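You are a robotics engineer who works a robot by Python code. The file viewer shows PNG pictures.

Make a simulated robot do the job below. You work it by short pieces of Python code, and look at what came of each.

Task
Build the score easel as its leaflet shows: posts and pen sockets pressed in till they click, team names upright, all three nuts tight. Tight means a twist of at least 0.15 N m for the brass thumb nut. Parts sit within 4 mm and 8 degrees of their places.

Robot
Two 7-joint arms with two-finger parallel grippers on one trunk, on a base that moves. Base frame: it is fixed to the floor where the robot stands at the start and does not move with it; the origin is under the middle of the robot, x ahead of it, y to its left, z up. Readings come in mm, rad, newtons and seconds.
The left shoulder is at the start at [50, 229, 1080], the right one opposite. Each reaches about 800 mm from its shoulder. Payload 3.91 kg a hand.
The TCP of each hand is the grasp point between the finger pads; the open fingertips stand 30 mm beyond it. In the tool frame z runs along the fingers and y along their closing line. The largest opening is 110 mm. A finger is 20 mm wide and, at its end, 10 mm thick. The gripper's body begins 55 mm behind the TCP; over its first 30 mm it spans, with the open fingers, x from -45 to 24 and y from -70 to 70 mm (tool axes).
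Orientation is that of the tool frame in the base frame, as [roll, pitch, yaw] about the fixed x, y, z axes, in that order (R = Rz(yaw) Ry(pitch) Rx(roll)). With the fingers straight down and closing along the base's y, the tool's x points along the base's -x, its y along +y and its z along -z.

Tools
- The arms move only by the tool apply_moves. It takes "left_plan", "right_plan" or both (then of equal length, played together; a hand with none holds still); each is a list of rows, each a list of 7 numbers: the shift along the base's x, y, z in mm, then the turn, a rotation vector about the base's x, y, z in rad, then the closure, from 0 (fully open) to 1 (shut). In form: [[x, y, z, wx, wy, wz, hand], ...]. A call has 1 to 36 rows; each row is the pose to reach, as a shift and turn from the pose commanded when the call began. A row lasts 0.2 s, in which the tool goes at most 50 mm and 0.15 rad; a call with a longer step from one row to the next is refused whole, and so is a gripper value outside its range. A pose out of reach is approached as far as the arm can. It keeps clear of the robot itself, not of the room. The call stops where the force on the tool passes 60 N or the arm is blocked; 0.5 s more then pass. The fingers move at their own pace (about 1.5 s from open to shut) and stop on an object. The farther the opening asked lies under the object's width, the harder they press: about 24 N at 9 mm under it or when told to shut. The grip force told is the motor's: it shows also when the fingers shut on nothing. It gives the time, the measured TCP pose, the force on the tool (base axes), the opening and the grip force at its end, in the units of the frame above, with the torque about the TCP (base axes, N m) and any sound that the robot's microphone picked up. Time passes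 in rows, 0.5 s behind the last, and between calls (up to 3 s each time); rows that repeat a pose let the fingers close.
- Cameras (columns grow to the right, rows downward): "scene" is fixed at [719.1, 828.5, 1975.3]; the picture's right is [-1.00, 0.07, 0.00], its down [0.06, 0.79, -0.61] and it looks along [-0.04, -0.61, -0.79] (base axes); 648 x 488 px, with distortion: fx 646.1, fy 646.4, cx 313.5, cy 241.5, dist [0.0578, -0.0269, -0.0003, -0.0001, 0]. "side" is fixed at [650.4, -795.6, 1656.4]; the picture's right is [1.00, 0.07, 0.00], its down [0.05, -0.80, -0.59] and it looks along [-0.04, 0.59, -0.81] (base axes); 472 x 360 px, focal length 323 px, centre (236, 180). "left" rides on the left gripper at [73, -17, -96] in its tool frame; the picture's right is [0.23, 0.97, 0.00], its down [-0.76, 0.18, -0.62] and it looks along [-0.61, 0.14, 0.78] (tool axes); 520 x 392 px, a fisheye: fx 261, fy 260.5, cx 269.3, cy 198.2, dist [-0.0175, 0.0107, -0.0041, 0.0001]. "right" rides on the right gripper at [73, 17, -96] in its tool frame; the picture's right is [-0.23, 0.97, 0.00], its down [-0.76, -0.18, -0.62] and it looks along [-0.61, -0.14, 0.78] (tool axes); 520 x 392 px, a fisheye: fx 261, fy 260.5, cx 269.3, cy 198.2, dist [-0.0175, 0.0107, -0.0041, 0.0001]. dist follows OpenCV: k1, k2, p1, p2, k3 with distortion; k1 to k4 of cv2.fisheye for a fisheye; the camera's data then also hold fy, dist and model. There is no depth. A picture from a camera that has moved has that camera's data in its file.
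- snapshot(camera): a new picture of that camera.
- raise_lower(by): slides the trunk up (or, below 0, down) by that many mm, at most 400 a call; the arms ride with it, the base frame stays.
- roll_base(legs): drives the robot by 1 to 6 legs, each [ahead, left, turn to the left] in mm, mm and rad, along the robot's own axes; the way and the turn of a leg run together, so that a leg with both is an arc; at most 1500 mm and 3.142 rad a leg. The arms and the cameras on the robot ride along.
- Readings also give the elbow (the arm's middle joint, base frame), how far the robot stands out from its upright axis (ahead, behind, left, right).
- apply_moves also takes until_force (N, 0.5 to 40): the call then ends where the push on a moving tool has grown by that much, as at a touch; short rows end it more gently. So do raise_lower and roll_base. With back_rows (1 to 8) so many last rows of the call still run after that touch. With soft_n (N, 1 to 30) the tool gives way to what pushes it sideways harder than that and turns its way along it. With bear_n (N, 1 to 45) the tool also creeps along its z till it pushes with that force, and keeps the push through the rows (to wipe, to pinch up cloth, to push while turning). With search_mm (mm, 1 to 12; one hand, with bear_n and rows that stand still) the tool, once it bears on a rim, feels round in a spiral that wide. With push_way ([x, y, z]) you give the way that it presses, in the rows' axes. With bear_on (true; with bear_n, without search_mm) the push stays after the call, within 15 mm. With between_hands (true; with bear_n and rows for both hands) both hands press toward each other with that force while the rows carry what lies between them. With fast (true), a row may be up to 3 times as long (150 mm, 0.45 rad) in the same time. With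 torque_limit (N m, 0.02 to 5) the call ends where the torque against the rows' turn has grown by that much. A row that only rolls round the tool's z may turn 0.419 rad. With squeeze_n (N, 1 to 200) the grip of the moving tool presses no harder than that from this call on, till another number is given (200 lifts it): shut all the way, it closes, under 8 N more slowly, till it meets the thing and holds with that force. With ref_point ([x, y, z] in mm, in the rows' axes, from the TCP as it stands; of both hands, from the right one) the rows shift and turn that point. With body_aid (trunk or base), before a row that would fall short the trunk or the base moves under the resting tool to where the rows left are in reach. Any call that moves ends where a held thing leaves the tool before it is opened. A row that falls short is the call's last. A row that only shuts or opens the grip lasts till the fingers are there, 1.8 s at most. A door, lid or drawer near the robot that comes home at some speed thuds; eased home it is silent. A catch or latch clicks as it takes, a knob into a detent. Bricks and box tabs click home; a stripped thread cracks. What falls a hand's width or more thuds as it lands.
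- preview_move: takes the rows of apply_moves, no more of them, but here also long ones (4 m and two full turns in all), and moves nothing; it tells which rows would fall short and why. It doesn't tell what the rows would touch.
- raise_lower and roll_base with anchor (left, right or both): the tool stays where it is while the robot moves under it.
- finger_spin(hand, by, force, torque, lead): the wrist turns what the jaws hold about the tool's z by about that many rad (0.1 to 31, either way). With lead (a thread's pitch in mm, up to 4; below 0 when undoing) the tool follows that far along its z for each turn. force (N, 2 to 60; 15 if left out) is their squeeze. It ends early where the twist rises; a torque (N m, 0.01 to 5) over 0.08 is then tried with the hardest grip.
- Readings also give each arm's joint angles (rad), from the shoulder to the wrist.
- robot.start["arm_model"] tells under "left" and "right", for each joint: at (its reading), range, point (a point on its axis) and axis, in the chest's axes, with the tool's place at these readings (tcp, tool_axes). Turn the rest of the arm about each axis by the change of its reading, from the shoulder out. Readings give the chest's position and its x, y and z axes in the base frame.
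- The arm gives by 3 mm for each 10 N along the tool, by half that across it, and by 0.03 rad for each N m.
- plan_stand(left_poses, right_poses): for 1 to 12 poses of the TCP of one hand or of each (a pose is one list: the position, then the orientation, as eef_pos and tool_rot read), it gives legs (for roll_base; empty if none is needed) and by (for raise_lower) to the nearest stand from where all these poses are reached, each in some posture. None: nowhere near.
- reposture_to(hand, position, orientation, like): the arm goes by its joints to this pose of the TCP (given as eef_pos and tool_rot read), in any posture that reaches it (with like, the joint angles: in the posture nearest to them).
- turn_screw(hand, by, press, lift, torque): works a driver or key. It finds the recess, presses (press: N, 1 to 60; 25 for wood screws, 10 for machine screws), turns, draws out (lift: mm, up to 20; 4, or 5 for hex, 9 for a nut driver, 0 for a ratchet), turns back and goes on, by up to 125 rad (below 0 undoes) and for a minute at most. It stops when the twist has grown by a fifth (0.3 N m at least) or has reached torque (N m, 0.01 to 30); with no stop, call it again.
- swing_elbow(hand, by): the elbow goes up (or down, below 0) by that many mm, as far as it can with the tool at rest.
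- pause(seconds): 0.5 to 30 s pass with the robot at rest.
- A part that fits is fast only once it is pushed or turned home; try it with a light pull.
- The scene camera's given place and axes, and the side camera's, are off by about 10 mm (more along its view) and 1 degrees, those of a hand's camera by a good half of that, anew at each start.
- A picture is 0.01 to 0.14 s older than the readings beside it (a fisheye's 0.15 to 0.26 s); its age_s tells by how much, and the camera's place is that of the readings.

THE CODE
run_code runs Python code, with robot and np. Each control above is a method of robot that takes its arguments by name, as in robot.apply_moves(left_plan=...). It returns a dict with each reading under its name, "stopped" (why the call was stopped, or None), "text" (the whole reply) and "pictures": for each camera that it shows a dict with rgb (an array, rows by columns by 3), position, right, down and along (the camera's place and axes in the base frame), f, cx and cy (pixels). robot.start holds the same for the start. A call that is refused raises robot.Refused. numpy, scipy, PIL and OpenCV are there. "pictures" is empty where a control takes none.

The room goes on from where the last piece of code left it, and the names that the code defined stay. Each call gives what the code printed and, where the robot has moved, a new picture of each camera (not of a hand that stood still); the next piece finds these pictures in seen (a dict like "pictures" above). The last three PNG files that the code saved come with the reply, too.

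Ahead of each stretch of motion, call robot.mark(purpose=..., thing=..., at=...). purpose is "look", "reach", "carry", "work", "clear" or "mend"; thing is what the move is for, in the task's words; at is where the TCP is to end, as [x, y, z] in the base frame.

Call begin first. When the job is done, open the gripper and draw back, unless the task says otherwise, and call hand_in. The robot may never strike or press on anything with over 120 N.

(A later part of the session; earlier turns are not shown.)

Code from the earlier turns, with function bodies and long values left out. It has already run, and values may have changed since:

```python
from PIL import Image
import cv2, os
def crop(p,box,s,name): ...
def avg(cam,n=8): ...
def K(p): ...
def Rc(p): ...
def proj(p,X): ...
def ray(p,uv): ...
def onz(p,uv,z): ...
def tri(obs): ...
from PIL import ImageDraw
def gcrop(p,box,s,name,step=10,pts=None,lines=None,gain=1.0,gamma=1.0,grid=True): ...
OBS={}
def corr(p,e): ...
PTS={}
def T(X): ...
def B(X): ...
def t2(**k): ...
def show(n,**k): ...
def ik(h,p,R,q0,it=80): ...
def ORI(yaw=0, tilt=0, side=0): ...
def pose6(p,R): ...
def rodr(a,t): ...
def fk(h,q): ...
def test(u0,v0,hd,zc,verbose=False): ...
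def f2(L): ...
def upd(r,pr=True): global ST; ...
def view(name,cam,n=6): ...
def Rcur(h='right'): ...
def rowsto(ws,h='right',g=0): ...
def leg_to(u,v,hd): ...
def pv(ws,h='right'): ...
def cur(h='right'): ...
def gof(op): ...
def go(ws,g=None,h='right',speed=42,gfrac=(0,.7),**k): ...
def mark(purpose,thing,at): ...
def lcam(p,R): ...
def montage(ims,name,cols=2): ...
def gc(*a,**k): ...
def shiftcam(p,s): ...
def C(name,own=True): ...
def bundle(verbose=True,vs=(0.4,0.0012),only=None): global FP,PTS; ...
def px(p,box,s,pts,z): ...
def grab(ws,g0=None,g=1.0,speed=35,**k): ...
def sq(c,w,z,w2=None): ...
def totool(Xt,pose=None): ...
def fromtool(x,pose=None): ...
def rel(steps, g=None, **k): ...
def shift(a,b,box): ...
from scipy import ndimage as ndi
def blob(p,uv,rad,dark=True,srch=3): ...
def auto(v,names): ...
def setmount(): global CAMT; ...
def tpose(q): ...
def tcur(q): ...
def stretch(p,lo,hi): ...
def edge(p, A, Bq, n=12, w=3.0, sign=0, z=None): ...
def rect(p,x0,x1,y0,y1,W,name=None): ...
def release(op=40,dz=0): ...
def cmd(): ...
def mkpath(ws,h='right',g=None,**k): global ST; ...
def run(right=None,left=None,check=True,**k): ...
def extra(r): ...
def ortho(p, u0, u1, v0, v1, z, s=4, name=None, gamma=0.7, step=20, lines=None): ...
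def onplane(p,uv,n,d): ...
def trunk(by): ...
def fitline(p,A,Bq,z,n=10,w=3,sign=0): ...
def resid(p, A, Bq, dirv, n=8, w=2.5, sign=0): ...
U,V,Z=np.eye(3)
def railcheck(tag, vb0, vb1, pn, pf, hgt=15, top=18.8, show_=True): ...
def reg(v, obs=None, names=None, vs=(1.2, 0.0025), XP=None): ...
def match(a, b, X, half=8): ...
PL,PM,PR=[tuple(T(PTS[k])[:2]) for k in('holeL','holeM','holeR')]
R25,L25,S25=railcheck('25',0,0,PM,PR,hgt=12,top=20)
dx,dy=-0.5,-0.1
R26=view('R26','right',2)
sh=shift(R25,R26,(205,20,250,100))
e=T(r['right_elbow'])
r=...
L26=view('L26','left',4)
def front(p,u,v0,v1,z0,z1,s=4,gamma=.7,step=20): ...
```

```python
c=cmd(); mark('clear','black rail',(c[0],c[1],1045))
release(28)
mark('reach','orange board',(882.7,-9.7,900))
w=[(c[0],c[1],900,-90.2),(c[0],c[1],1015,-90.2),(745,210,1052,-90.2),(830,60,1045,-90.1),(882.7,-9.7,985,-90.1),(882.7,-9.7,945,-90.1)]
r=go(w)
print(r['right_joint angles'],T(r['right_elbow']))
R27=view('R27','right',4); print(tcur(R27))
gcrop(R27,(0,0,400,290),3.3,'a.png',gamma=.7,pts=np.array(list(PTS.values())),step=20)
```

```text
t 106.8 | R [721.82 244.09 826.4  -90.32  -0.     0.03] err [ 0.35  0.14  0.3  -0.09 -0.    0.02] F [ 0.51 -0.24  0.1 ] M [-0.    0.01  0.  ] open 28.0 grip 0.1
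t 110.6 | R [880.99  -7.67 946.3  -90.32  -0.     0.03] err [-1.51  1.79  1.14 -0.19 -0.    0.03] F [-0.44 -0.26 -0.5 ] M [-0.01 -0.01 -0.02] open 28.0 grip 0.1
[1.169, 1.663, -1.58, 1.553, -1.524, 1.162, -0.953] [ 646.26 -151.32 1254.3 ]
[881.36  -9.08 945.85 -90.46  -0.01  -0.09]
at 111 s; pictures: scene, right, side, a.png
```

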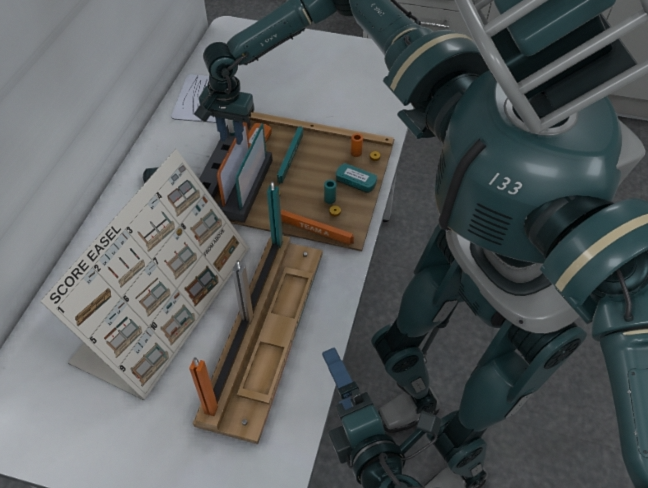

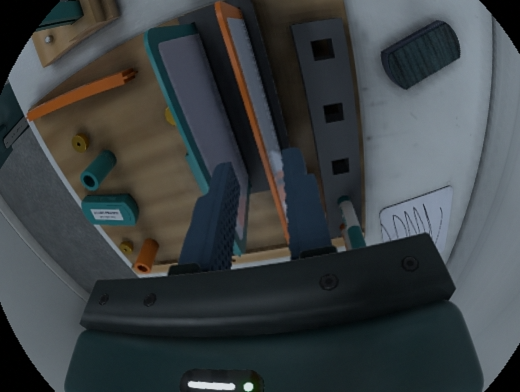

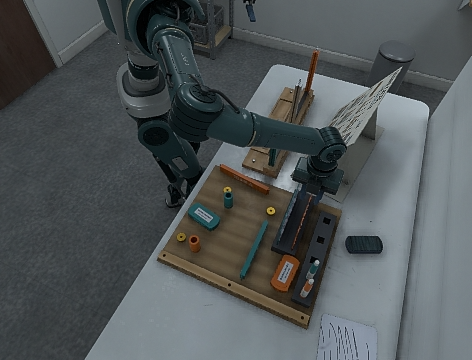

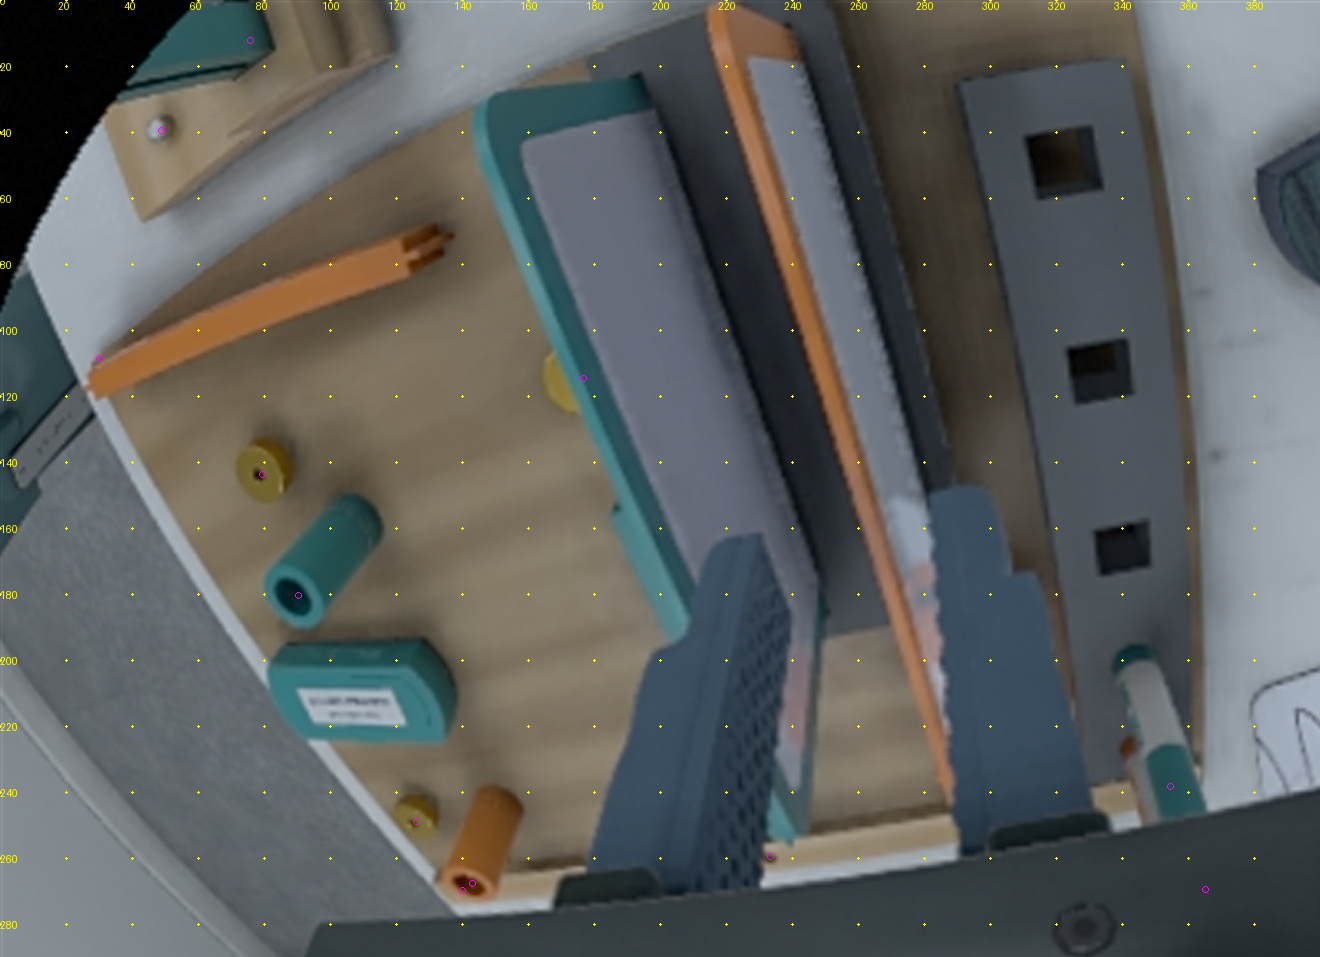

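```python
R27=reg('R27',obs=dict(pegR=(48.3,38.8)),names=['nut2','sockT','sockO','cap2'])
tc=tcur(R27); print(tc)
print('O top -u',resid(R27,(881.2,70,900),(881.2,20,900),U,10,3),resid(R27,(881.2,-20,900),(881.2,-70,900),U,10,2))
print('O +v side',resid(R27,(884.2,87.5,880),(884.2,87.5,820),V,10,2.5),'white',resid(R27,(884.2,78.5,880),(884.2,78.5,820),V,10,2.5))
print('T top -u',resid(R27,(836.8,70,900),(836.8,20,900),U,10,3),'T +v side',resid(R27,(839.8,87.5,880),(839.8,87.5,820),V,10,2.5),'white',resid(R27,(839.8,78.5,880),(839.8,78.5,820),V,10,2.5))
for v in('R1','R2'):
    p=C(v); print(v,'T white L/R',resid(p,(836.8,78.5,880),(836.8,78.5,810),V,10,1.5),resid(p,(836.8,-97.5,880),(836.8,-97.5,810),V,10,1.5),'white top',resid(p,(836.8,60,891),(836.8,-80,891),Z,10,1.5))
for v in('R3','R12','R13'):
    p=C(v); print(v,'O white L/R',resid(p,(884.2,78.5,880),(884.2,78.5,810),V,10,1.5),resid(p,(884.2,-97.5,880),(884.2,-97.5,810),V,10,1.5),'top -u',resid(p,(881.2,70,900),(881.2,20,900),U,10,2))
```

```text
R27 nut2 [ 78.2 143.8] [-1.5   0.03]
R27 sockT [ 88.6 180.7] [-1.7   0.13]
R27 sockO [141.9 268.1] [-1.15  0.5 ]
R27 cap2 [228.6 259.4] [-4.97 -0.18]
R27 reg [ 0.41 -0.   -0.31] [ 0.07  0.33 -0.12] res [ 0.1 -0.1  0.2 -0.2 -0.6 -0.4  3.2  0.4 -0.4  0.3]
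[882.56  -9.07 945.97 -90.16  -0.04   0.11]
O top -u (1.0, 0.05) (1.22, 0.05)
O +v side (2.43, 0.31) white (1.34, 0.07)
T top -u (0.98, 0.07) T +v side (2.07, 0.24) white (0.87, 0.08)
R1 T white L/R (-0.23, 0.01) (1.13, 0.24) white top (0.71, 0.01)
R2 T white L/R (0.27, 0.03) (1.87, 0.11) white top (0.36, 0.52)
R3 O white L/R (-0.38, 0.12) (0.83, 0.33) top -u (0.44, 0.08)
R12 O white L/R (-0.26, 0.03) (1.69, 0.59) top -u (0.29, 0.13)
R13 O white L/R (-0.73, 0.05) (0.55, 5.7) top -u (0.21, 0.12)
at 111 s; pictures: none, as the robot has not moved
```

```python
OBS['R27'].pop('cap2')
r=grab([(882.8,-8.6,925,-90.05),(882.8,-8.6,899,-90.05)],g0=gof(18),speed=25)
R28=view('R28','right',4); print(tcur(R28))
gcrop(R28,(130,0,350,280),4,'a.png',gamma=.7)
```

```text
t 112.4 | R [882.44  -9.05 898.1  -90.32  -0.     0.03] err [-0.31 -0.4  -0.79 -0.24 -0.    0.03] F [-0.56 -0.52  0.4 ] M [-0.03 -0.01  0.03] open 2.5 grip 24.7
[883.2   -8.51 897.05 -90.41   0.01  -0.03]
at 112 s; pictures: scene, right, side, a.png
```

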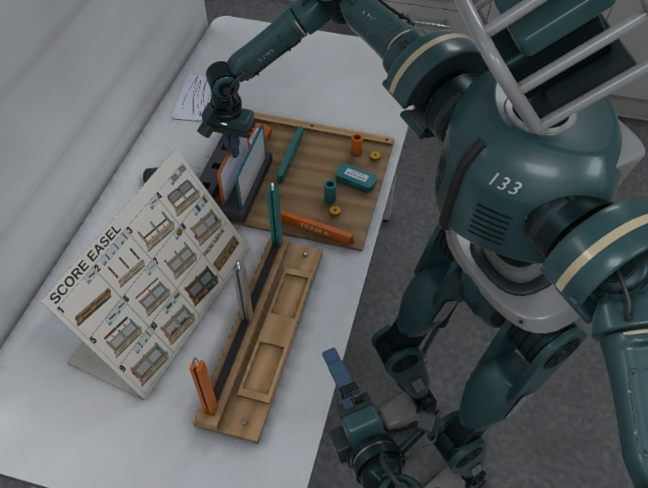

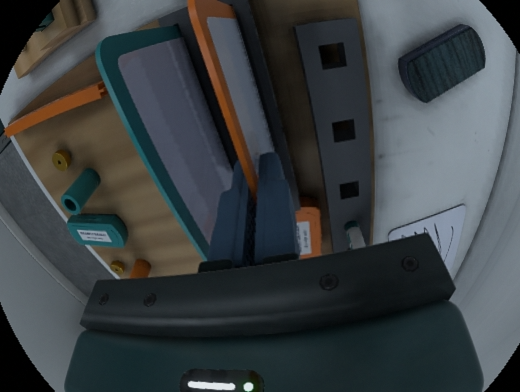

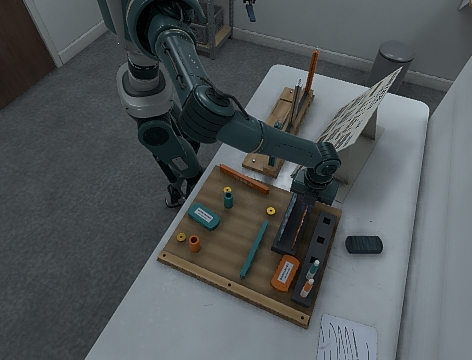

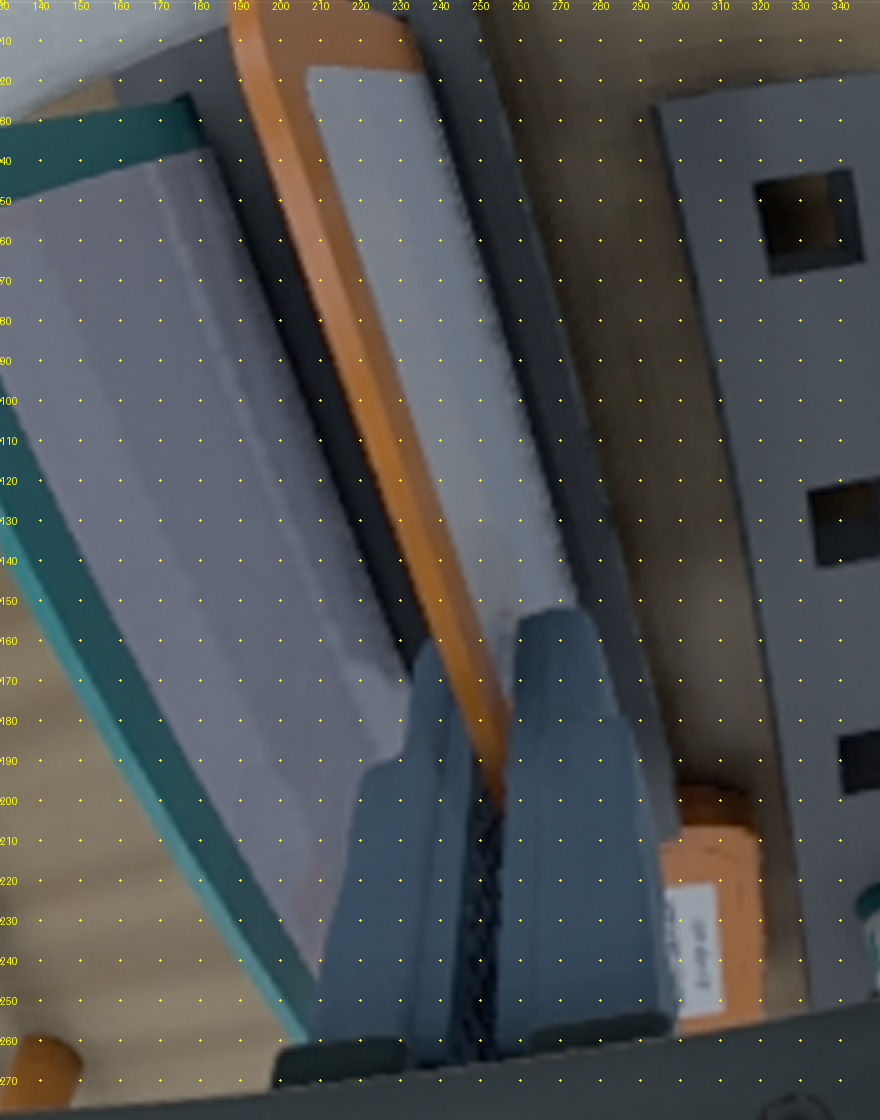

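```python
c=cmd(); mark('carry','orange board',(722.6,478.8,944))
w=[(c[0],c[1],940,-90.05),(c[0],c[1],1055,-90.05),(825,10,1130,-90.1),(750,75,1158,-90.1),(722.6,400,1160,-90.1),(722.6,478.8,1150,-90.1),(722.6,478.8,1124,-90.1)]
r=go(w)
print(r['right_joint angles'],T(r['right_elbow']))
R29=view('R29','right',4); L29=view('L29','left',6); S29=view('S29','scene',6); print(tcur(R29))
gcrop(R29,(160,0,330,200),6,'a.png',gamma=.7)
gcrop(L29,(160,60,290,250),6,'b.png',gamma=.8)
gcrop(S29,(165,230,270,390),7,'c.png',gamma=.7)
```

```text
t 117.0 | R [ 721.64  478.2  1123.2   -90.32   -0.      0.03] err [-0.85 -0.52 -0.7  -0.19 -0.    0.03] F [-0.78 -0.49 -1.2 ] M [-0.02 -0.01  0.02] open 2.5 grip 24.4
[1.614, 0.483, -1.452, 1.442, -1.55, 1.714, 0.127] [ 739.49  179.98 1270.  ]
[ 722.51  477.81 1122.91  -90.41    0.04   -0.1 ]
at 117 s; pictures: scene, right, side, a.png, b.png, c.png
```

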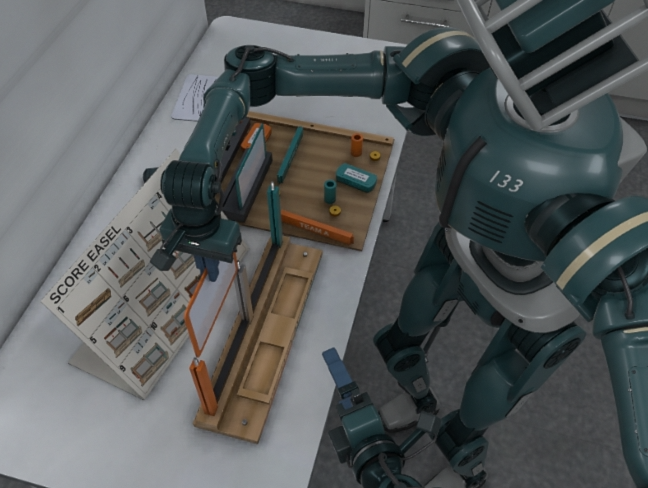

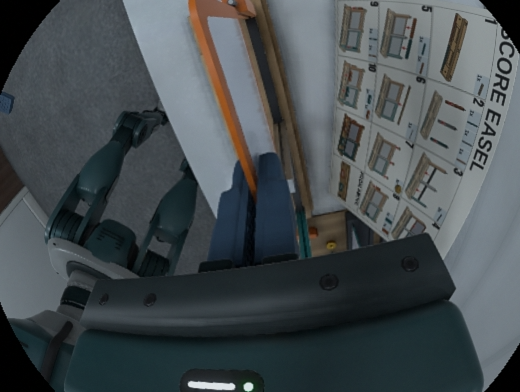

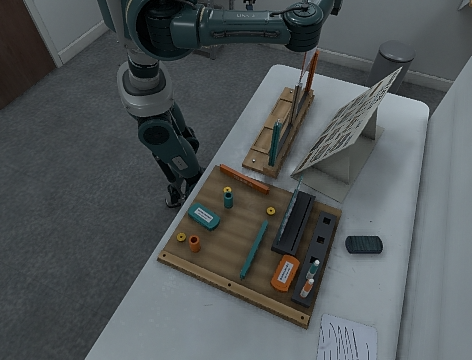

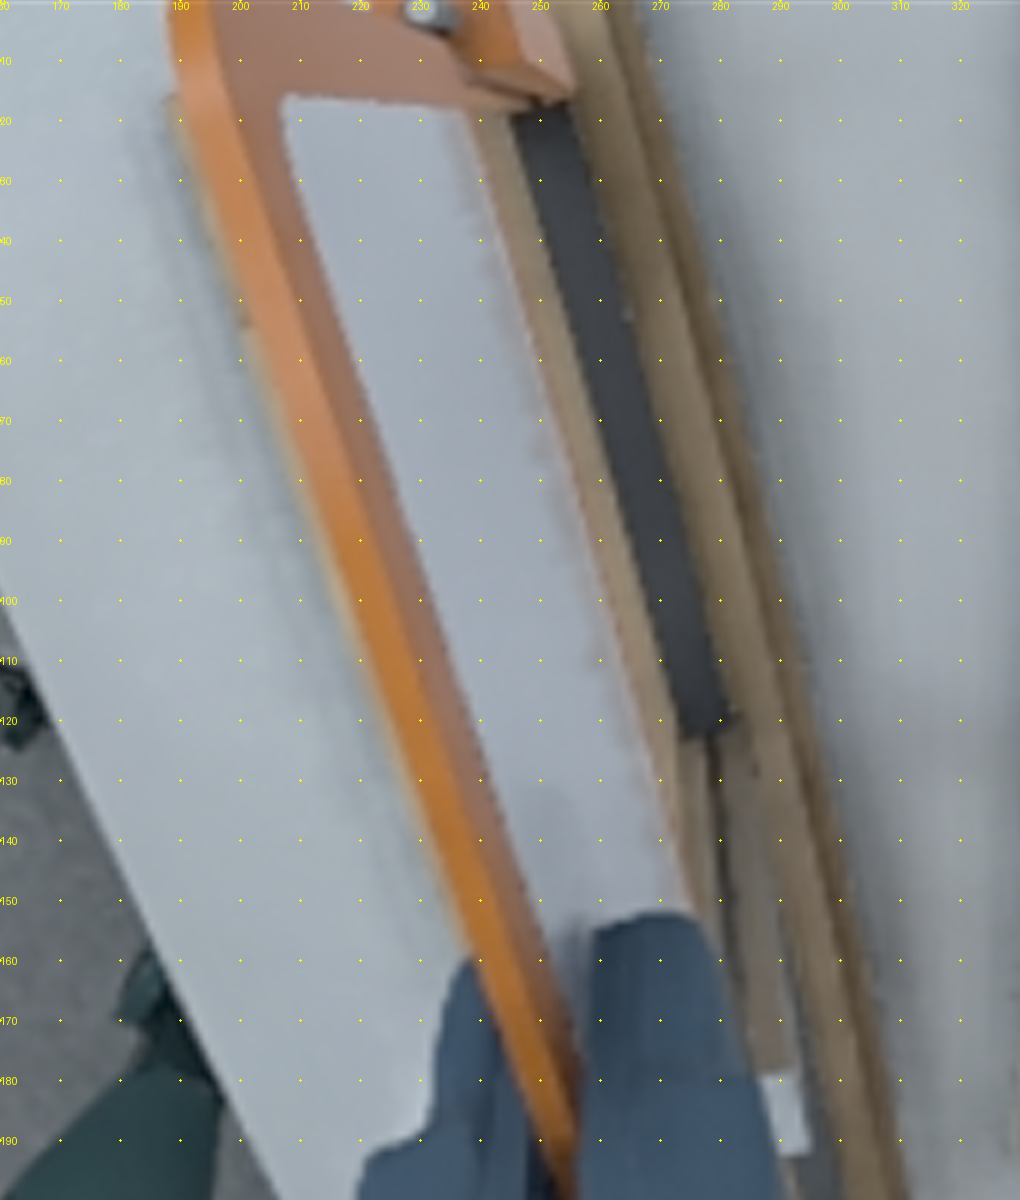

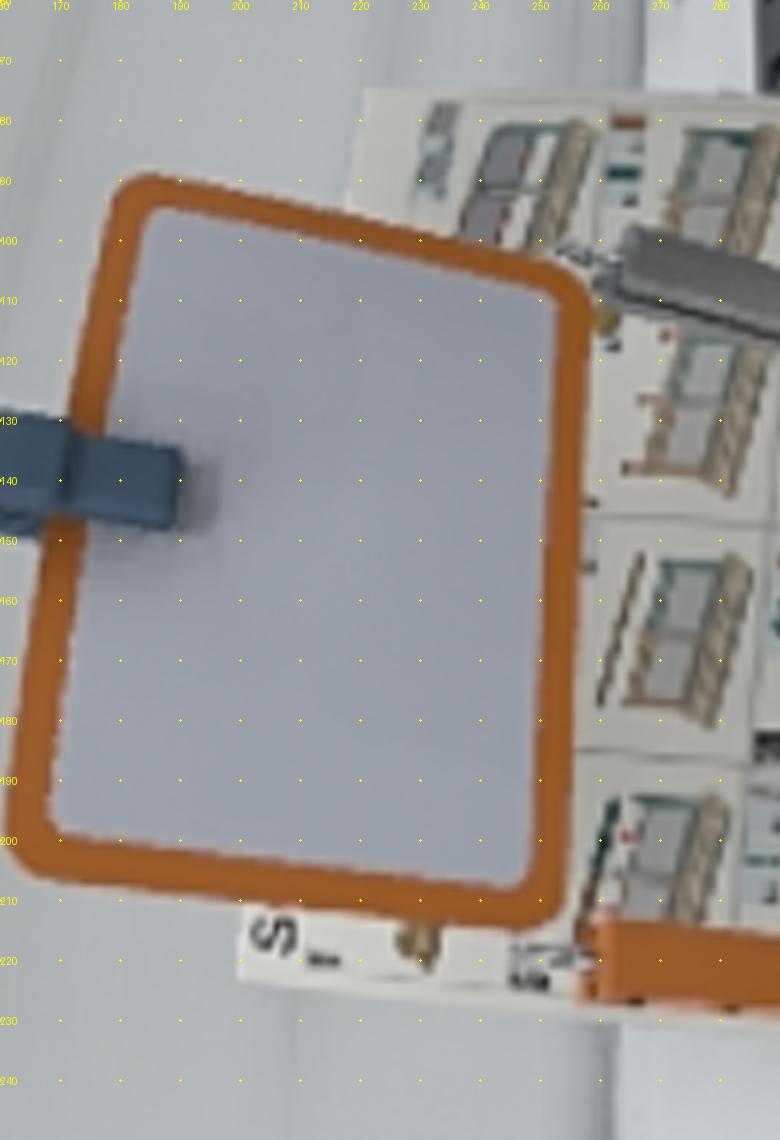

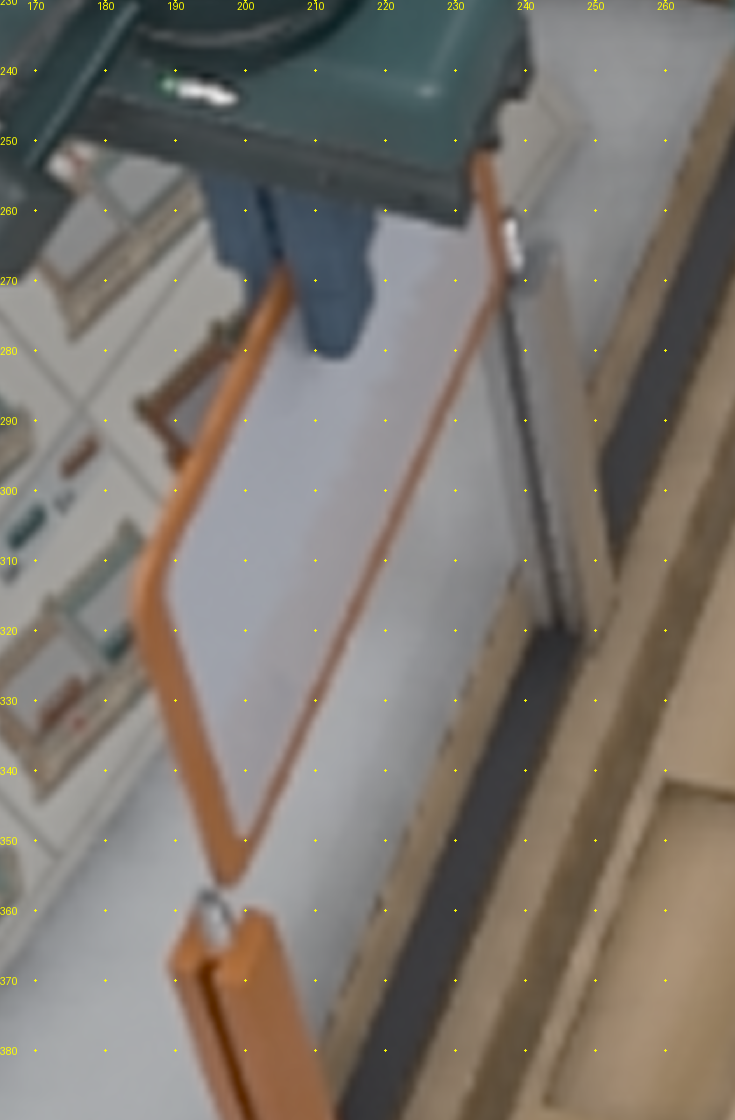

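```python
def ridge(p,A,Bq,dirv,n=10,w=2.5):
    A=np.array(A,float);Bq=np.array(Bq,float); X=np.linspace(A,Bq,n); uv=proj(p,B(X)); G=cv2.cvtColor(p['f32'],cv2.COLOR_RGB2GRAY)
    tg=np.gradient(uv,axis=0); tg/=np.linalg.norm(tg,axis=1)[:,None]; nr=np.c_[-tg[:,1],tg[:,0]]; J=((proj(p,B(X+dirv))-uv)*nr).sum(1)
    s=np.arange(-w,w+.01,.05); d=[]
    for q,t,m,j in zip(uv,tg,nr,J):
        pr=sum(ndi.map_coordinates(G,[(q+a*t+s[:,None]*m)[:,1],(q+a*t+s[:,None]*m)[:,0]],order=3) for a in(-1,0,1)); d.append(s[ndi.gaussian_filter1d(pr,8).argmin()]/j)
    return round(float(np.median(d)),2),round(float(np.std(d)),2)
def boardcheck(R_,L_,S_,pn,pf):
    tc=tcur(R_); vc=(pn[1]+pf[1])/2; uc=(pn[0]+pf[0])/2; zb=tc[2]-138; print(tc,'zb',zb)
    print('L: bottom z',resid(L_,(uc-1.5,vc+20,zb),(uc-1.5,vc+80,zb),Z,8,2),resid(L_,(uc-1.5,vc-80,zb),(uc-1.5,vc-20,zb),Z,8,2),'post top z',resid(L_,(pn[0]+10,pn[1]+4,977),(pn[0]+10,pn[1]+9,977),Z,4,2))
    print('L: white near',resid(L_,(uc-1.5,vc+87.3,zb+20),(uc-1.5,vc+87.3,zb+50),V,8,1.8),resid(L_,(uc-1.5,vc+87.3,zb+90),(uc-1.5,vc+87.3,zb+120),V,8,1.8),'white far',resid(L_,(uc-1.5,vc-87.3,zb+20),(uc-1.5,vc-87.3,zb+50),V,8,1.8),
      'near post',resid(L_,(pn[0]-10,pn[1]-10,930),(pn[0]-10,pn[1]-10,965),V,10,1.5),'far post',resid(L_,(pf[0]-10,pf[1]-10,930),(pf[0]-10,pf[1]-10,965),V,10,1.5))
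    print('R: bottom +u',[resid(R_,(uc+1.5,vc+a,zb+9),(uc+1.5,vc+a+30,zb+9),U,8,2.5,-1 if 0 else 0) for a in(45,10,-25,-60)],'top -u',resid(R_,(uc-1.5,vc+20,zb+140),(uc-1.5,vc+75,zb+140),U,8,4))
    print('R: groove far',ridge(R_,(pf[0],pf[1]+8,830),(pf[0],pf[1]+8,880),U),ridge(R_,(pf[0],pf[1]+8,880),(pf[0],pf[1]+8,915),U),'rail +u',[resid(R_,(uc+7.5,vc+a,792.3),(uc+7.5,vc+a+50,792.3),U,8,2) for a in(30,-80)],'rail -u',[resid(R_,(uc-7.5,vc+a,804.3),(uc-7.5,vc+a+50,804.3),U,8,2) for a in(30,-80)],'white near',resid(R_,(uc+1.5,vc+87.3,zb+40),(uc+1.5,vc+87.3,zb+110),V,8,3))
    print('S: bottom band',[ridge(S_,(uc-1.5,vc+a,zb+4.7),(uc-1.5,vc+a+40,zb+4.7),U,8,1.5) for a in(35,-40)],'grooves',ridge(S_,(pn[0],pn[1]+9,930),(pn[0],pn[1]+9,965),U,8,1.5),ridge(S_,(pf[0],pf[1]+9,900),(pf[0],pf[1]+9,950),U,8,1.5))
boardcheck(R29,L29,S29,PL,PM)
print('stud',T(onz(R29,[(230.3,2.3)],999)),'post top +u edge',T(onz(R29,[(245,0),(248.3,11)],977)),'grey top',T(onz(R29,[(292,179),(294.8,192)],977)))
```

```text
[ 722.51  477.81 1122.91  -90.41    0.04   -0.1 ] zb 984.9083618630455
L: bottom z (1.09, 0.42) (0.75, 0.58) post top z (-0.08, 0.89)
L: white near (0.53, 0.33) (1.01, 0.33) white far (-1.08, 0.17) near post (0.08, 0.36) far post (-1.21, 0.35)
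R: bottom +u [(-0.5, 0.01), (-0.74, 0.16), (-0.92, 0.13), (0.58, 2.34)] top -u (-0.41, 0.15)
R: groove far (-0.69, 0.23) (-0.86, 0.16) rail +u [(0.15, 2.47), (-0.92, 0.68)] rail -u [(-0.84, 0.12), (-1.5, 0.24)] white near (0.29, 0.12)
S: bottom band [(0.72, 0.11), (-0.14, 0.1)] grooves (1.8, 0.09) (0.71, 0.12)
stud [[723.2  581.49 999.  ]] post top +u edge [[733.61 582.24 977.  ]
 [733.61 571.18 977.  ]] grey top [[732.1  385.04 977.  ]
 [731.69 365.74 977.  ]]
at 117 s; pictures: none, as the robot has not moved
```

```python
dx,dy=0.3,-0.8
r=rel([(dx,dy,-2),(dx,dy,-5)]+[(dx,dy,-z) for z in range(8,30,3)],until_force=4)
```

```text
t 118.8 | R [ 724.46  478.06 1111.7   -90.32   -0.      0.03] err [ 1.67  0.13  0.   -0.19 -0.    0.03] F [ 0.6   0.11 -0.1 ] M [-0.01 -0.01  0.02] open 2.5 grip 24.3
   >> stopped in row 6 (right hand): the force on the tool changed by as much as was asked; the commanded pose now lies on the row's line, as far along as the tool got
at 119 s; pictures: scene, right, side
```

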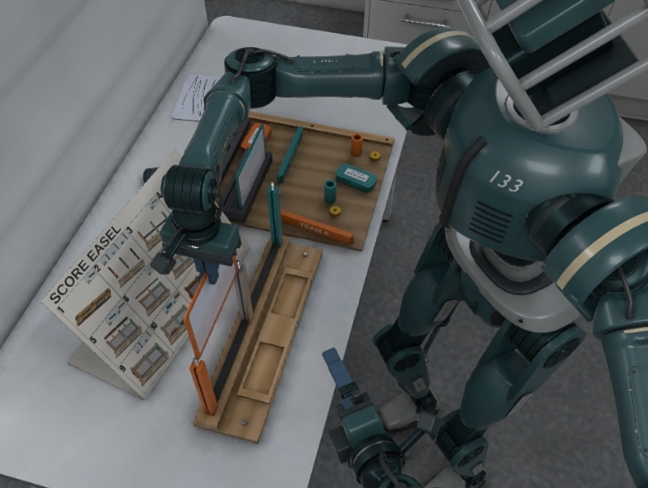

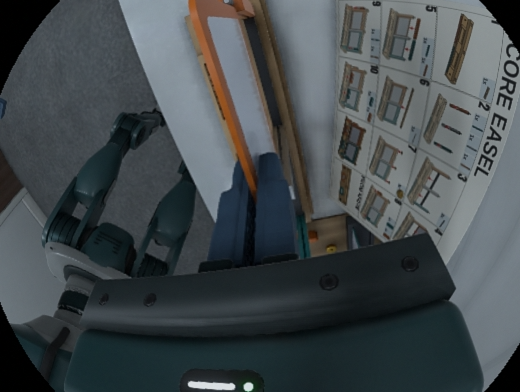

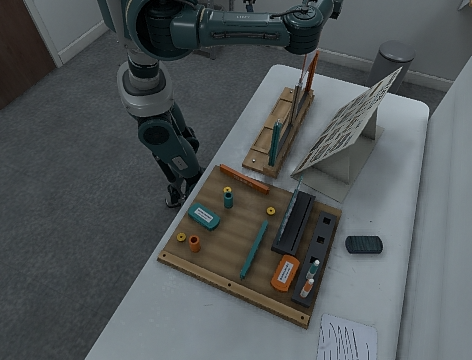

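```python
R30=view('R30','right',4); L30=view('L30','left',6); S30=view('S30','scene',6)
boardcheck(R30,L30,S30,PL,PM); print(shift(R29,R30,(190,10,225,90)))
```

```text
[ 724.41  477.29 1112.1   -90.42   -0.05   -0.12] zb 974.0990544325848
L: bottom z (0.69, 0.66) (0.84, 0.58) post top z (1.27, 0.26)
L: white near (0.0, 0.46) (0.07, 0.33) white far (-1.08, 0.31) near post (-0.32, 0.36) far post (-1.67, 0.38)
R: bottom +u [(1.39, 0.06), (1.14, 0.13), (0.87, 0.17), (1.13, 0.4)] top -u (1.02, 0.72)
R: groove far (-0.6, 0.2) (-0.34, 0.08) rail +u [(-0.08, 1.03), (-0.98, 0.38)] rail -u [(-0.45, 0.12), (-1.38, 0.28)] white near (0.69, 0.09)
S: bottom band [(2.73, 0.02), (2.82, 0.26)] grooves (1.95, 0.09) (0.66, 0.08)
[-0.21 -0.08  0.91]
at 119 s; pictures: none, as the robot has not moved
```

```python
r=rel([(-.6,-.2,-.5),(-1.3,-.3,-1),(-1.9,-.3,-1.8),(-1.6,-.3,-3.5)]+[(-1.4,-.3,-z) for z in range(6,28,3)],until_force=5)
```

```text
t 121.7 | R [ 722.43  478.38 1085.3   -90.32   -0.      0.03] err [ 1.04  0.75  0.6  -0.19 -0.    0.03] F [-0.05 -0.44  0.3 ] M [ 0.02 -0.02  0.01] open 2.5 grip 24.2
at 122 s; pictures: scene, right, side
```

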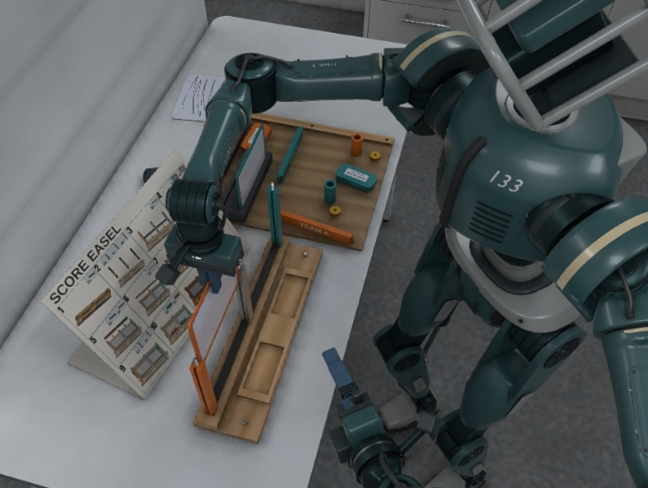

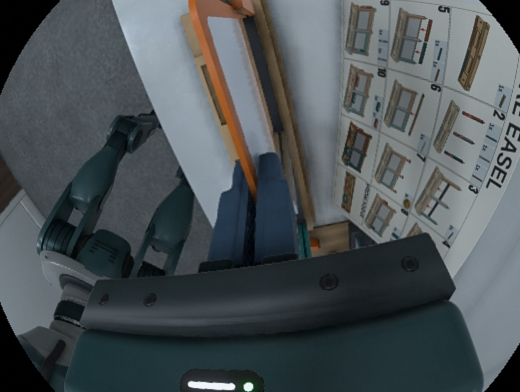

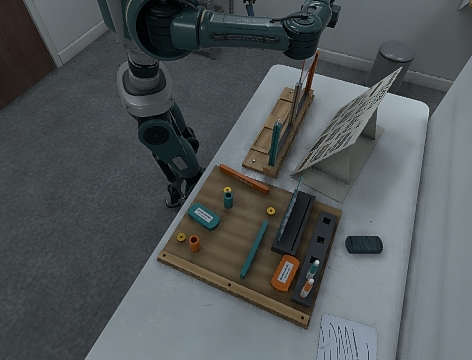

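```python
r=rel([(0.3,0,-z) for z in list(range(10,131,10))+[136,140,143,146,149,152]],until_force=8)
L31=view('L31','left',4)
gcrop(L31,(220,80,370,250),5,'b.png',gamma=.8)
```

```text
t 128.4 | R [721.28 477.44 945.9  -90.32  -0.     0.03] err [-0.41 -0.19  0.02 -0.19 -0.    0.03] F [0.45 1.12 0.4 ] M [ 0.03 -0.03 -0.01] open 2.5 grip 23.8
   >> stopped in row 18 (right hand): the force on the tool changed by as much as was asked; the commanded pose now lies on the row's line, as far along as the tool got
at 128 s; pictures: scene, right, side, b.png
```

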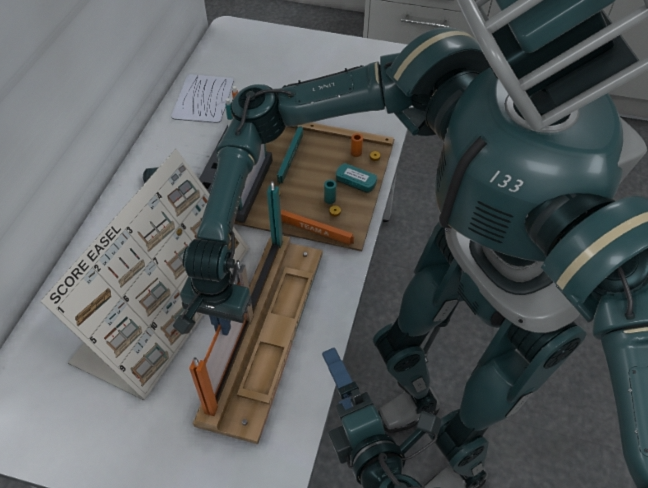

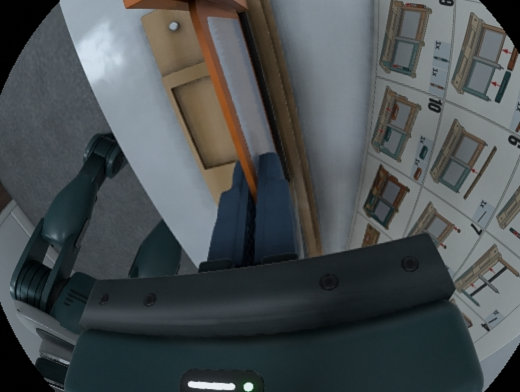

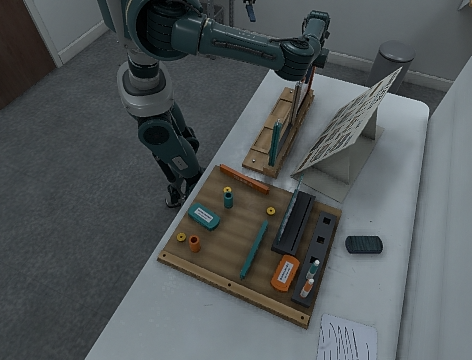

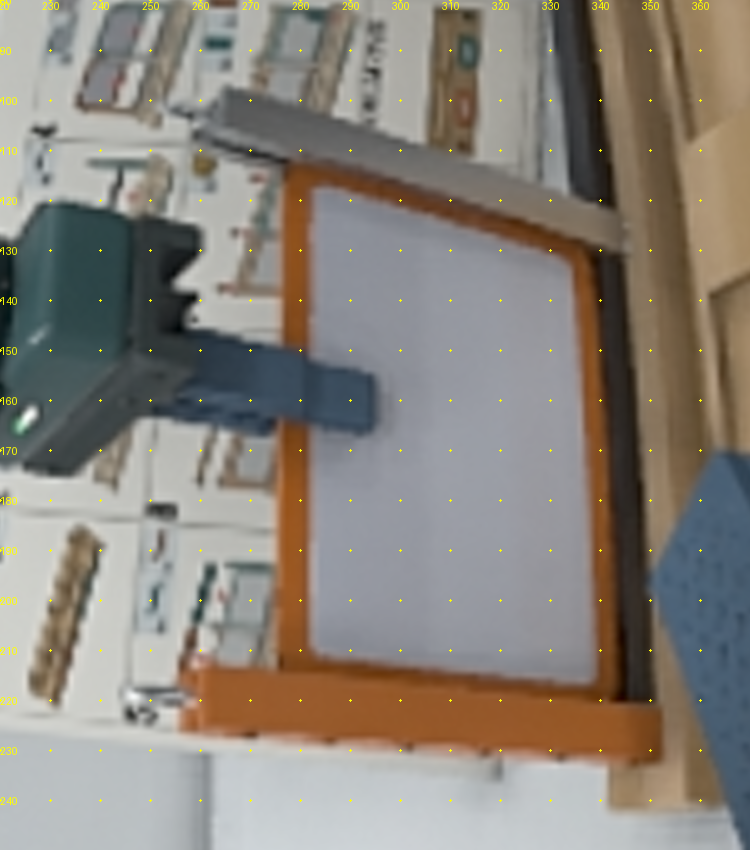

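```python
L31=view('L31','left',10)
print('beam front top edge',resid(L31,(701.2,420,792.3),(701.2,520,792.3),Z,10,2),'rail front low',resid(L31,(715.7,420,792.3),(715.7,560,792.3),Z,10,2),'board low',resid(L31,(721.7,420,807),(721.7,560,807),Z,10,2),'white low',resid(L31,(721.7,420,817),(721.7,560,817),Z,10,2),'white top',resid(L31,(721.7,520,939),(721.7,560,939),Z,10,2),'board top',resid(L31,(724.7,520,949),(724.7,560,949),Z,10,2))
print('rail back top (before)',resid(L26,(730.7,420,805),(730.7,560,805),Z,10,2.5),'post top',resid(L31,(713.4,574,977),(713.4,591,977),Z,6,2),resid(L31,(733.4,586,977),(733.4,591,977),Z,6,2))
# header height, from the low views of the teal bar
for v in('R23','R16','R1'):
    p=C(v); print(v,'hdr front top',resid(p,(775.5,-100,786),(775.5,-220,786),Z,10,4),'front low',resid(p,(775.5,-100,757),(775.5,-200,757),Z,10,4))
print('L3 hdrT',[ (z,T(onz(C('R23'),edge(C('R23'),(789.5,-100,786),(789.5,-220,786),5,5),z))[:,0].mean(),T(onz(C('R27'),[(186.3,153.5)],z))[0]) for z in(783,786,789)])
front(L31,721.7,360,600,780,1010,5).save('a.png')
```

```text
beam front top edge (0.56, 1.27) rail front low (1.13, 0.32) board low (0.13, 0.4) white low (0.64, 0.23) white top (0.19, 0.28) board top (0.27, 0.81)
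rail back top (before) (1.43, 0.81) post top (2.46, 0.98) (1.53, 0.0)
R23 hdr front top (-0.93, 0.79) front low (1.89, 2.85)
R16 hdr front top (2.18, 2.74) front low (16.64, 9.96)
R1 hdr front top (1.17, 1.74) front low (1.28, 2.34)
L3 hdrT [(783, np.float64(790.1137007064091), array([779.64, -46.03, 783.  ])), (786, np.float64(788.5327583588484), array([781.09, -44.71, 786.  ])), (789, np.float64(786.9518160112876), array([782.54, -43.39, 789.  ]))]
at 128 s; pictures: a.png
```

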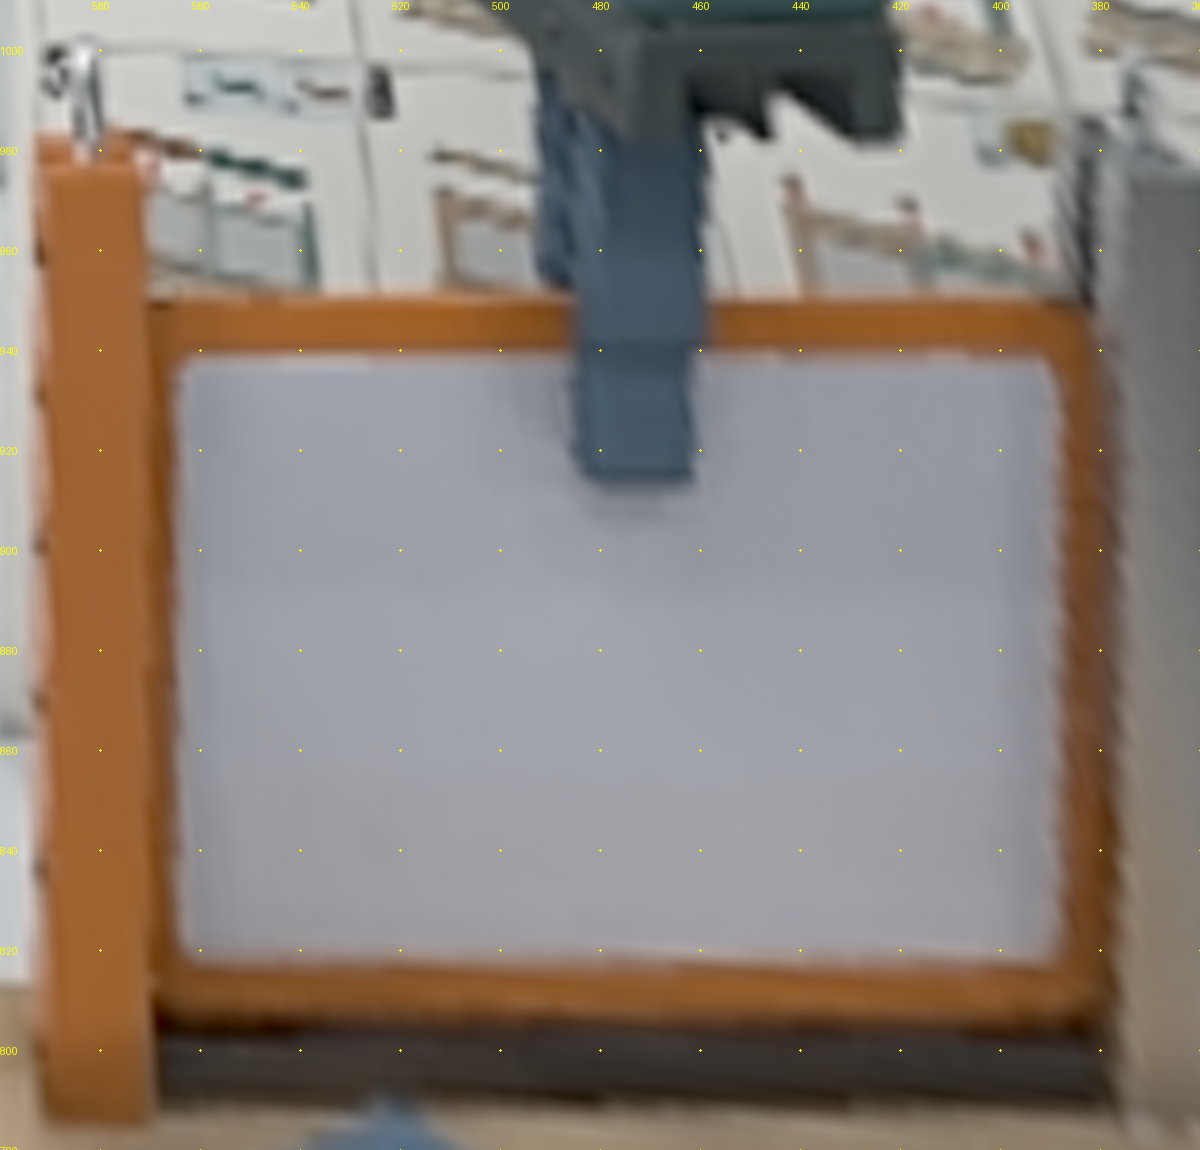

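```python
c=cmd(); mark('clear','orange board',(c[0],c[1],1045))
release(22)
mark('reach','teal board',(838.6,-8.8,899))
w=[(c[0],c[1],1010,-90.1),(730,430,1052,-90.1),(770,160,1052,-90.1),(830,10,1000,-90),(838.6,-8.8,965,-90),(838.6,-8.8,945,-90)]
r=go(w,g=gof(26))
R32=view('R32','right',4); R32=reg('R32',names=['nut2','sockT','sockO']); print(tcur(R32))
print('T top -u',resid(R32,(837,70,900),(837,20,900),U,10,3),resid(R32,(837,-20,900),(837,-70,900),U,10,2),'white',resid(R32,(840,78.3,880),(840,78.3,820),V,10,2.5))
```

```text
t 129.2 | R [721.31 477.34 945.9  -90.32  -0.     0.03] err [-0.37 -0.29  0.02 -0.19 -0.    0.03] F [0.1 1.2 0.7] M [0.01 0.01 0.03] open 22.4 grip 0.0
t 133.2 | R [838.85  -9.94 943.3  -90.2   -0.06  -0.03] err [ 0.22 -1.01 -1.5  -0.18 -0.05 -0.03] F [-0.6  -0.11  0.7 ] M [0.01 0.01 0.03] open 25.6 grip 0.0
R32 nut2 [ 98.2 132.6] [ 0.89 -2.35]
R32 sockT [110.9 171. ] [ 0.64 -2.65]
R32 sockO [161.7 264.7] [ 0.19 -2.1 ]
R32 reg [-0.36  2.19 -0.39] [-0.11 -0.04 -0.11] res [-0.1  0.   0.   0.1  0.   0. ]
[839.46 -10.42 945.48 -90.26   0.09  -0.15]
T top -u (1.24, 0.06) (0.98, 0.12) white (0.23, 0.1)
at 133 s; pictures: scene, right, side
```

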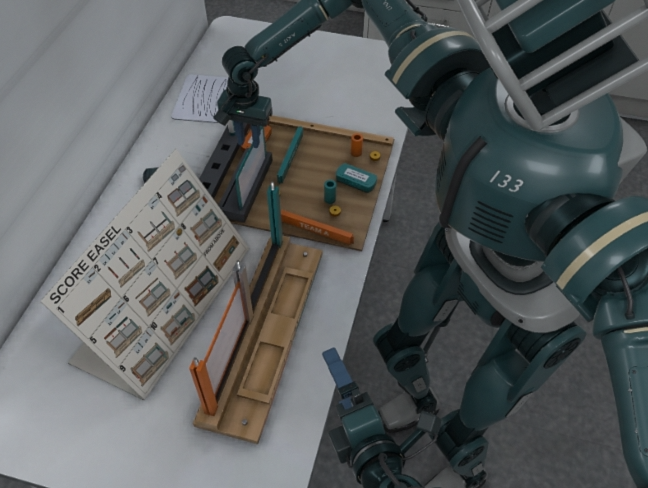

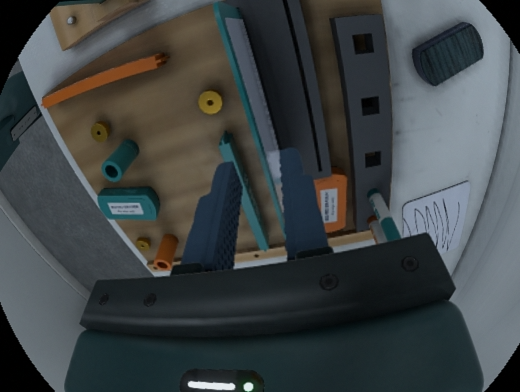

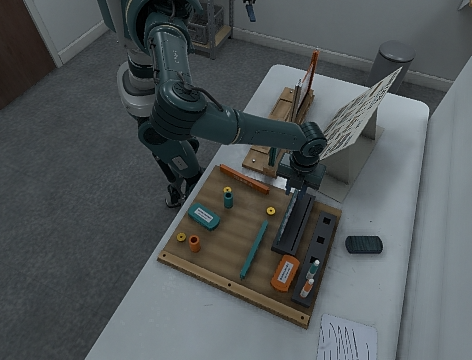

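```python
r=grab([(839,-8.7,925,-90),(839,-8.7,899,-90)],g0=gof(18),speed=25)
assert 1.5<r['right_opening']<4
c=cmd(); mark('carry','teal board',(722,270,946))
w=[(c[0],c[1],940,-90),(c[0],c[1],1020,-90),(800,15,1120,-90.05),(745,90,1158,-90.05),(721.7,220,1160,-90.05),(721.7,269.8,1150,-90.05),(721.7,269.8,1120,-90.05)]
r=go(w)
print(r['right_joint angles'],T(r['right_elbow']))
R33=view('R33','right',4); L33=view('L33','left',6); S33=view('S33','scene',6)
boardcheck(R33,L33,S33,PM,PR)
gcrop(R33,(160,0,330,200),6,'a.png',gamma=.7)
gcrop(L33,(180,0,290,130),7,'b.png',gamma=.8)
```

```text
t 134.9 | R [838.86  -7.92 897.7  -89.57  -0.06   0.15] err [-0.13  0.69 -1.14  0.37 -0.05  0.13] F [ 0.03 -0.09  0.1 ] M [-0.05 -0.04 -0.02] open 2.5 grip 23.3
t 138.3 | R [ 722.05  271.94 1120.7   -89.57   -0.06    0.15] err [ 0.31  1.88  0.62  0.42 -0.05  0.13] F [ 0.36 -0.4   0.1 ] M [-0.   -0.02  0.  ] open 2.5 grip 23.9
[1.445, 1.15, -1.237, 2.098, -1.506, 1.785, 0.103] [ 735.35  -24.   1245.2 ]
[ 722.39  270.3  1119.15  -89.84    0.03    0.06] zb 981.1507785038029
L: bottom z (3.8, 0.15) (4.26, 0.09) post top z (0.29, 5.19)
L: white near (-0.7, 0.01) (-0.68, 0.17) white far (-1.31, 0.28) near post (-0.97, 0.35) far post (-2.9, 0.57)
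R: bottom +u [(-0.33, 0.12), (-0.18, 0.13), (-0.05, 0.2), (1.5, 1.4)] top -u (-0.36, 0.07)
R: groove far (-0.15, 0.25) (0.04, 0.26) rail +u [(0.46, 1.39), (0.17, 0.5)] rail -u [(0.0, 0.22), (-0.89, 0.25)] white near (0.16, 0.06)
S: bottom band [(1.37, 0.21), (0.83, 0.13)] grooves (0.32, 0.12) (0.57, 0.24)
at 138 s; pictures: scene, right, side, a.png, b.png
```

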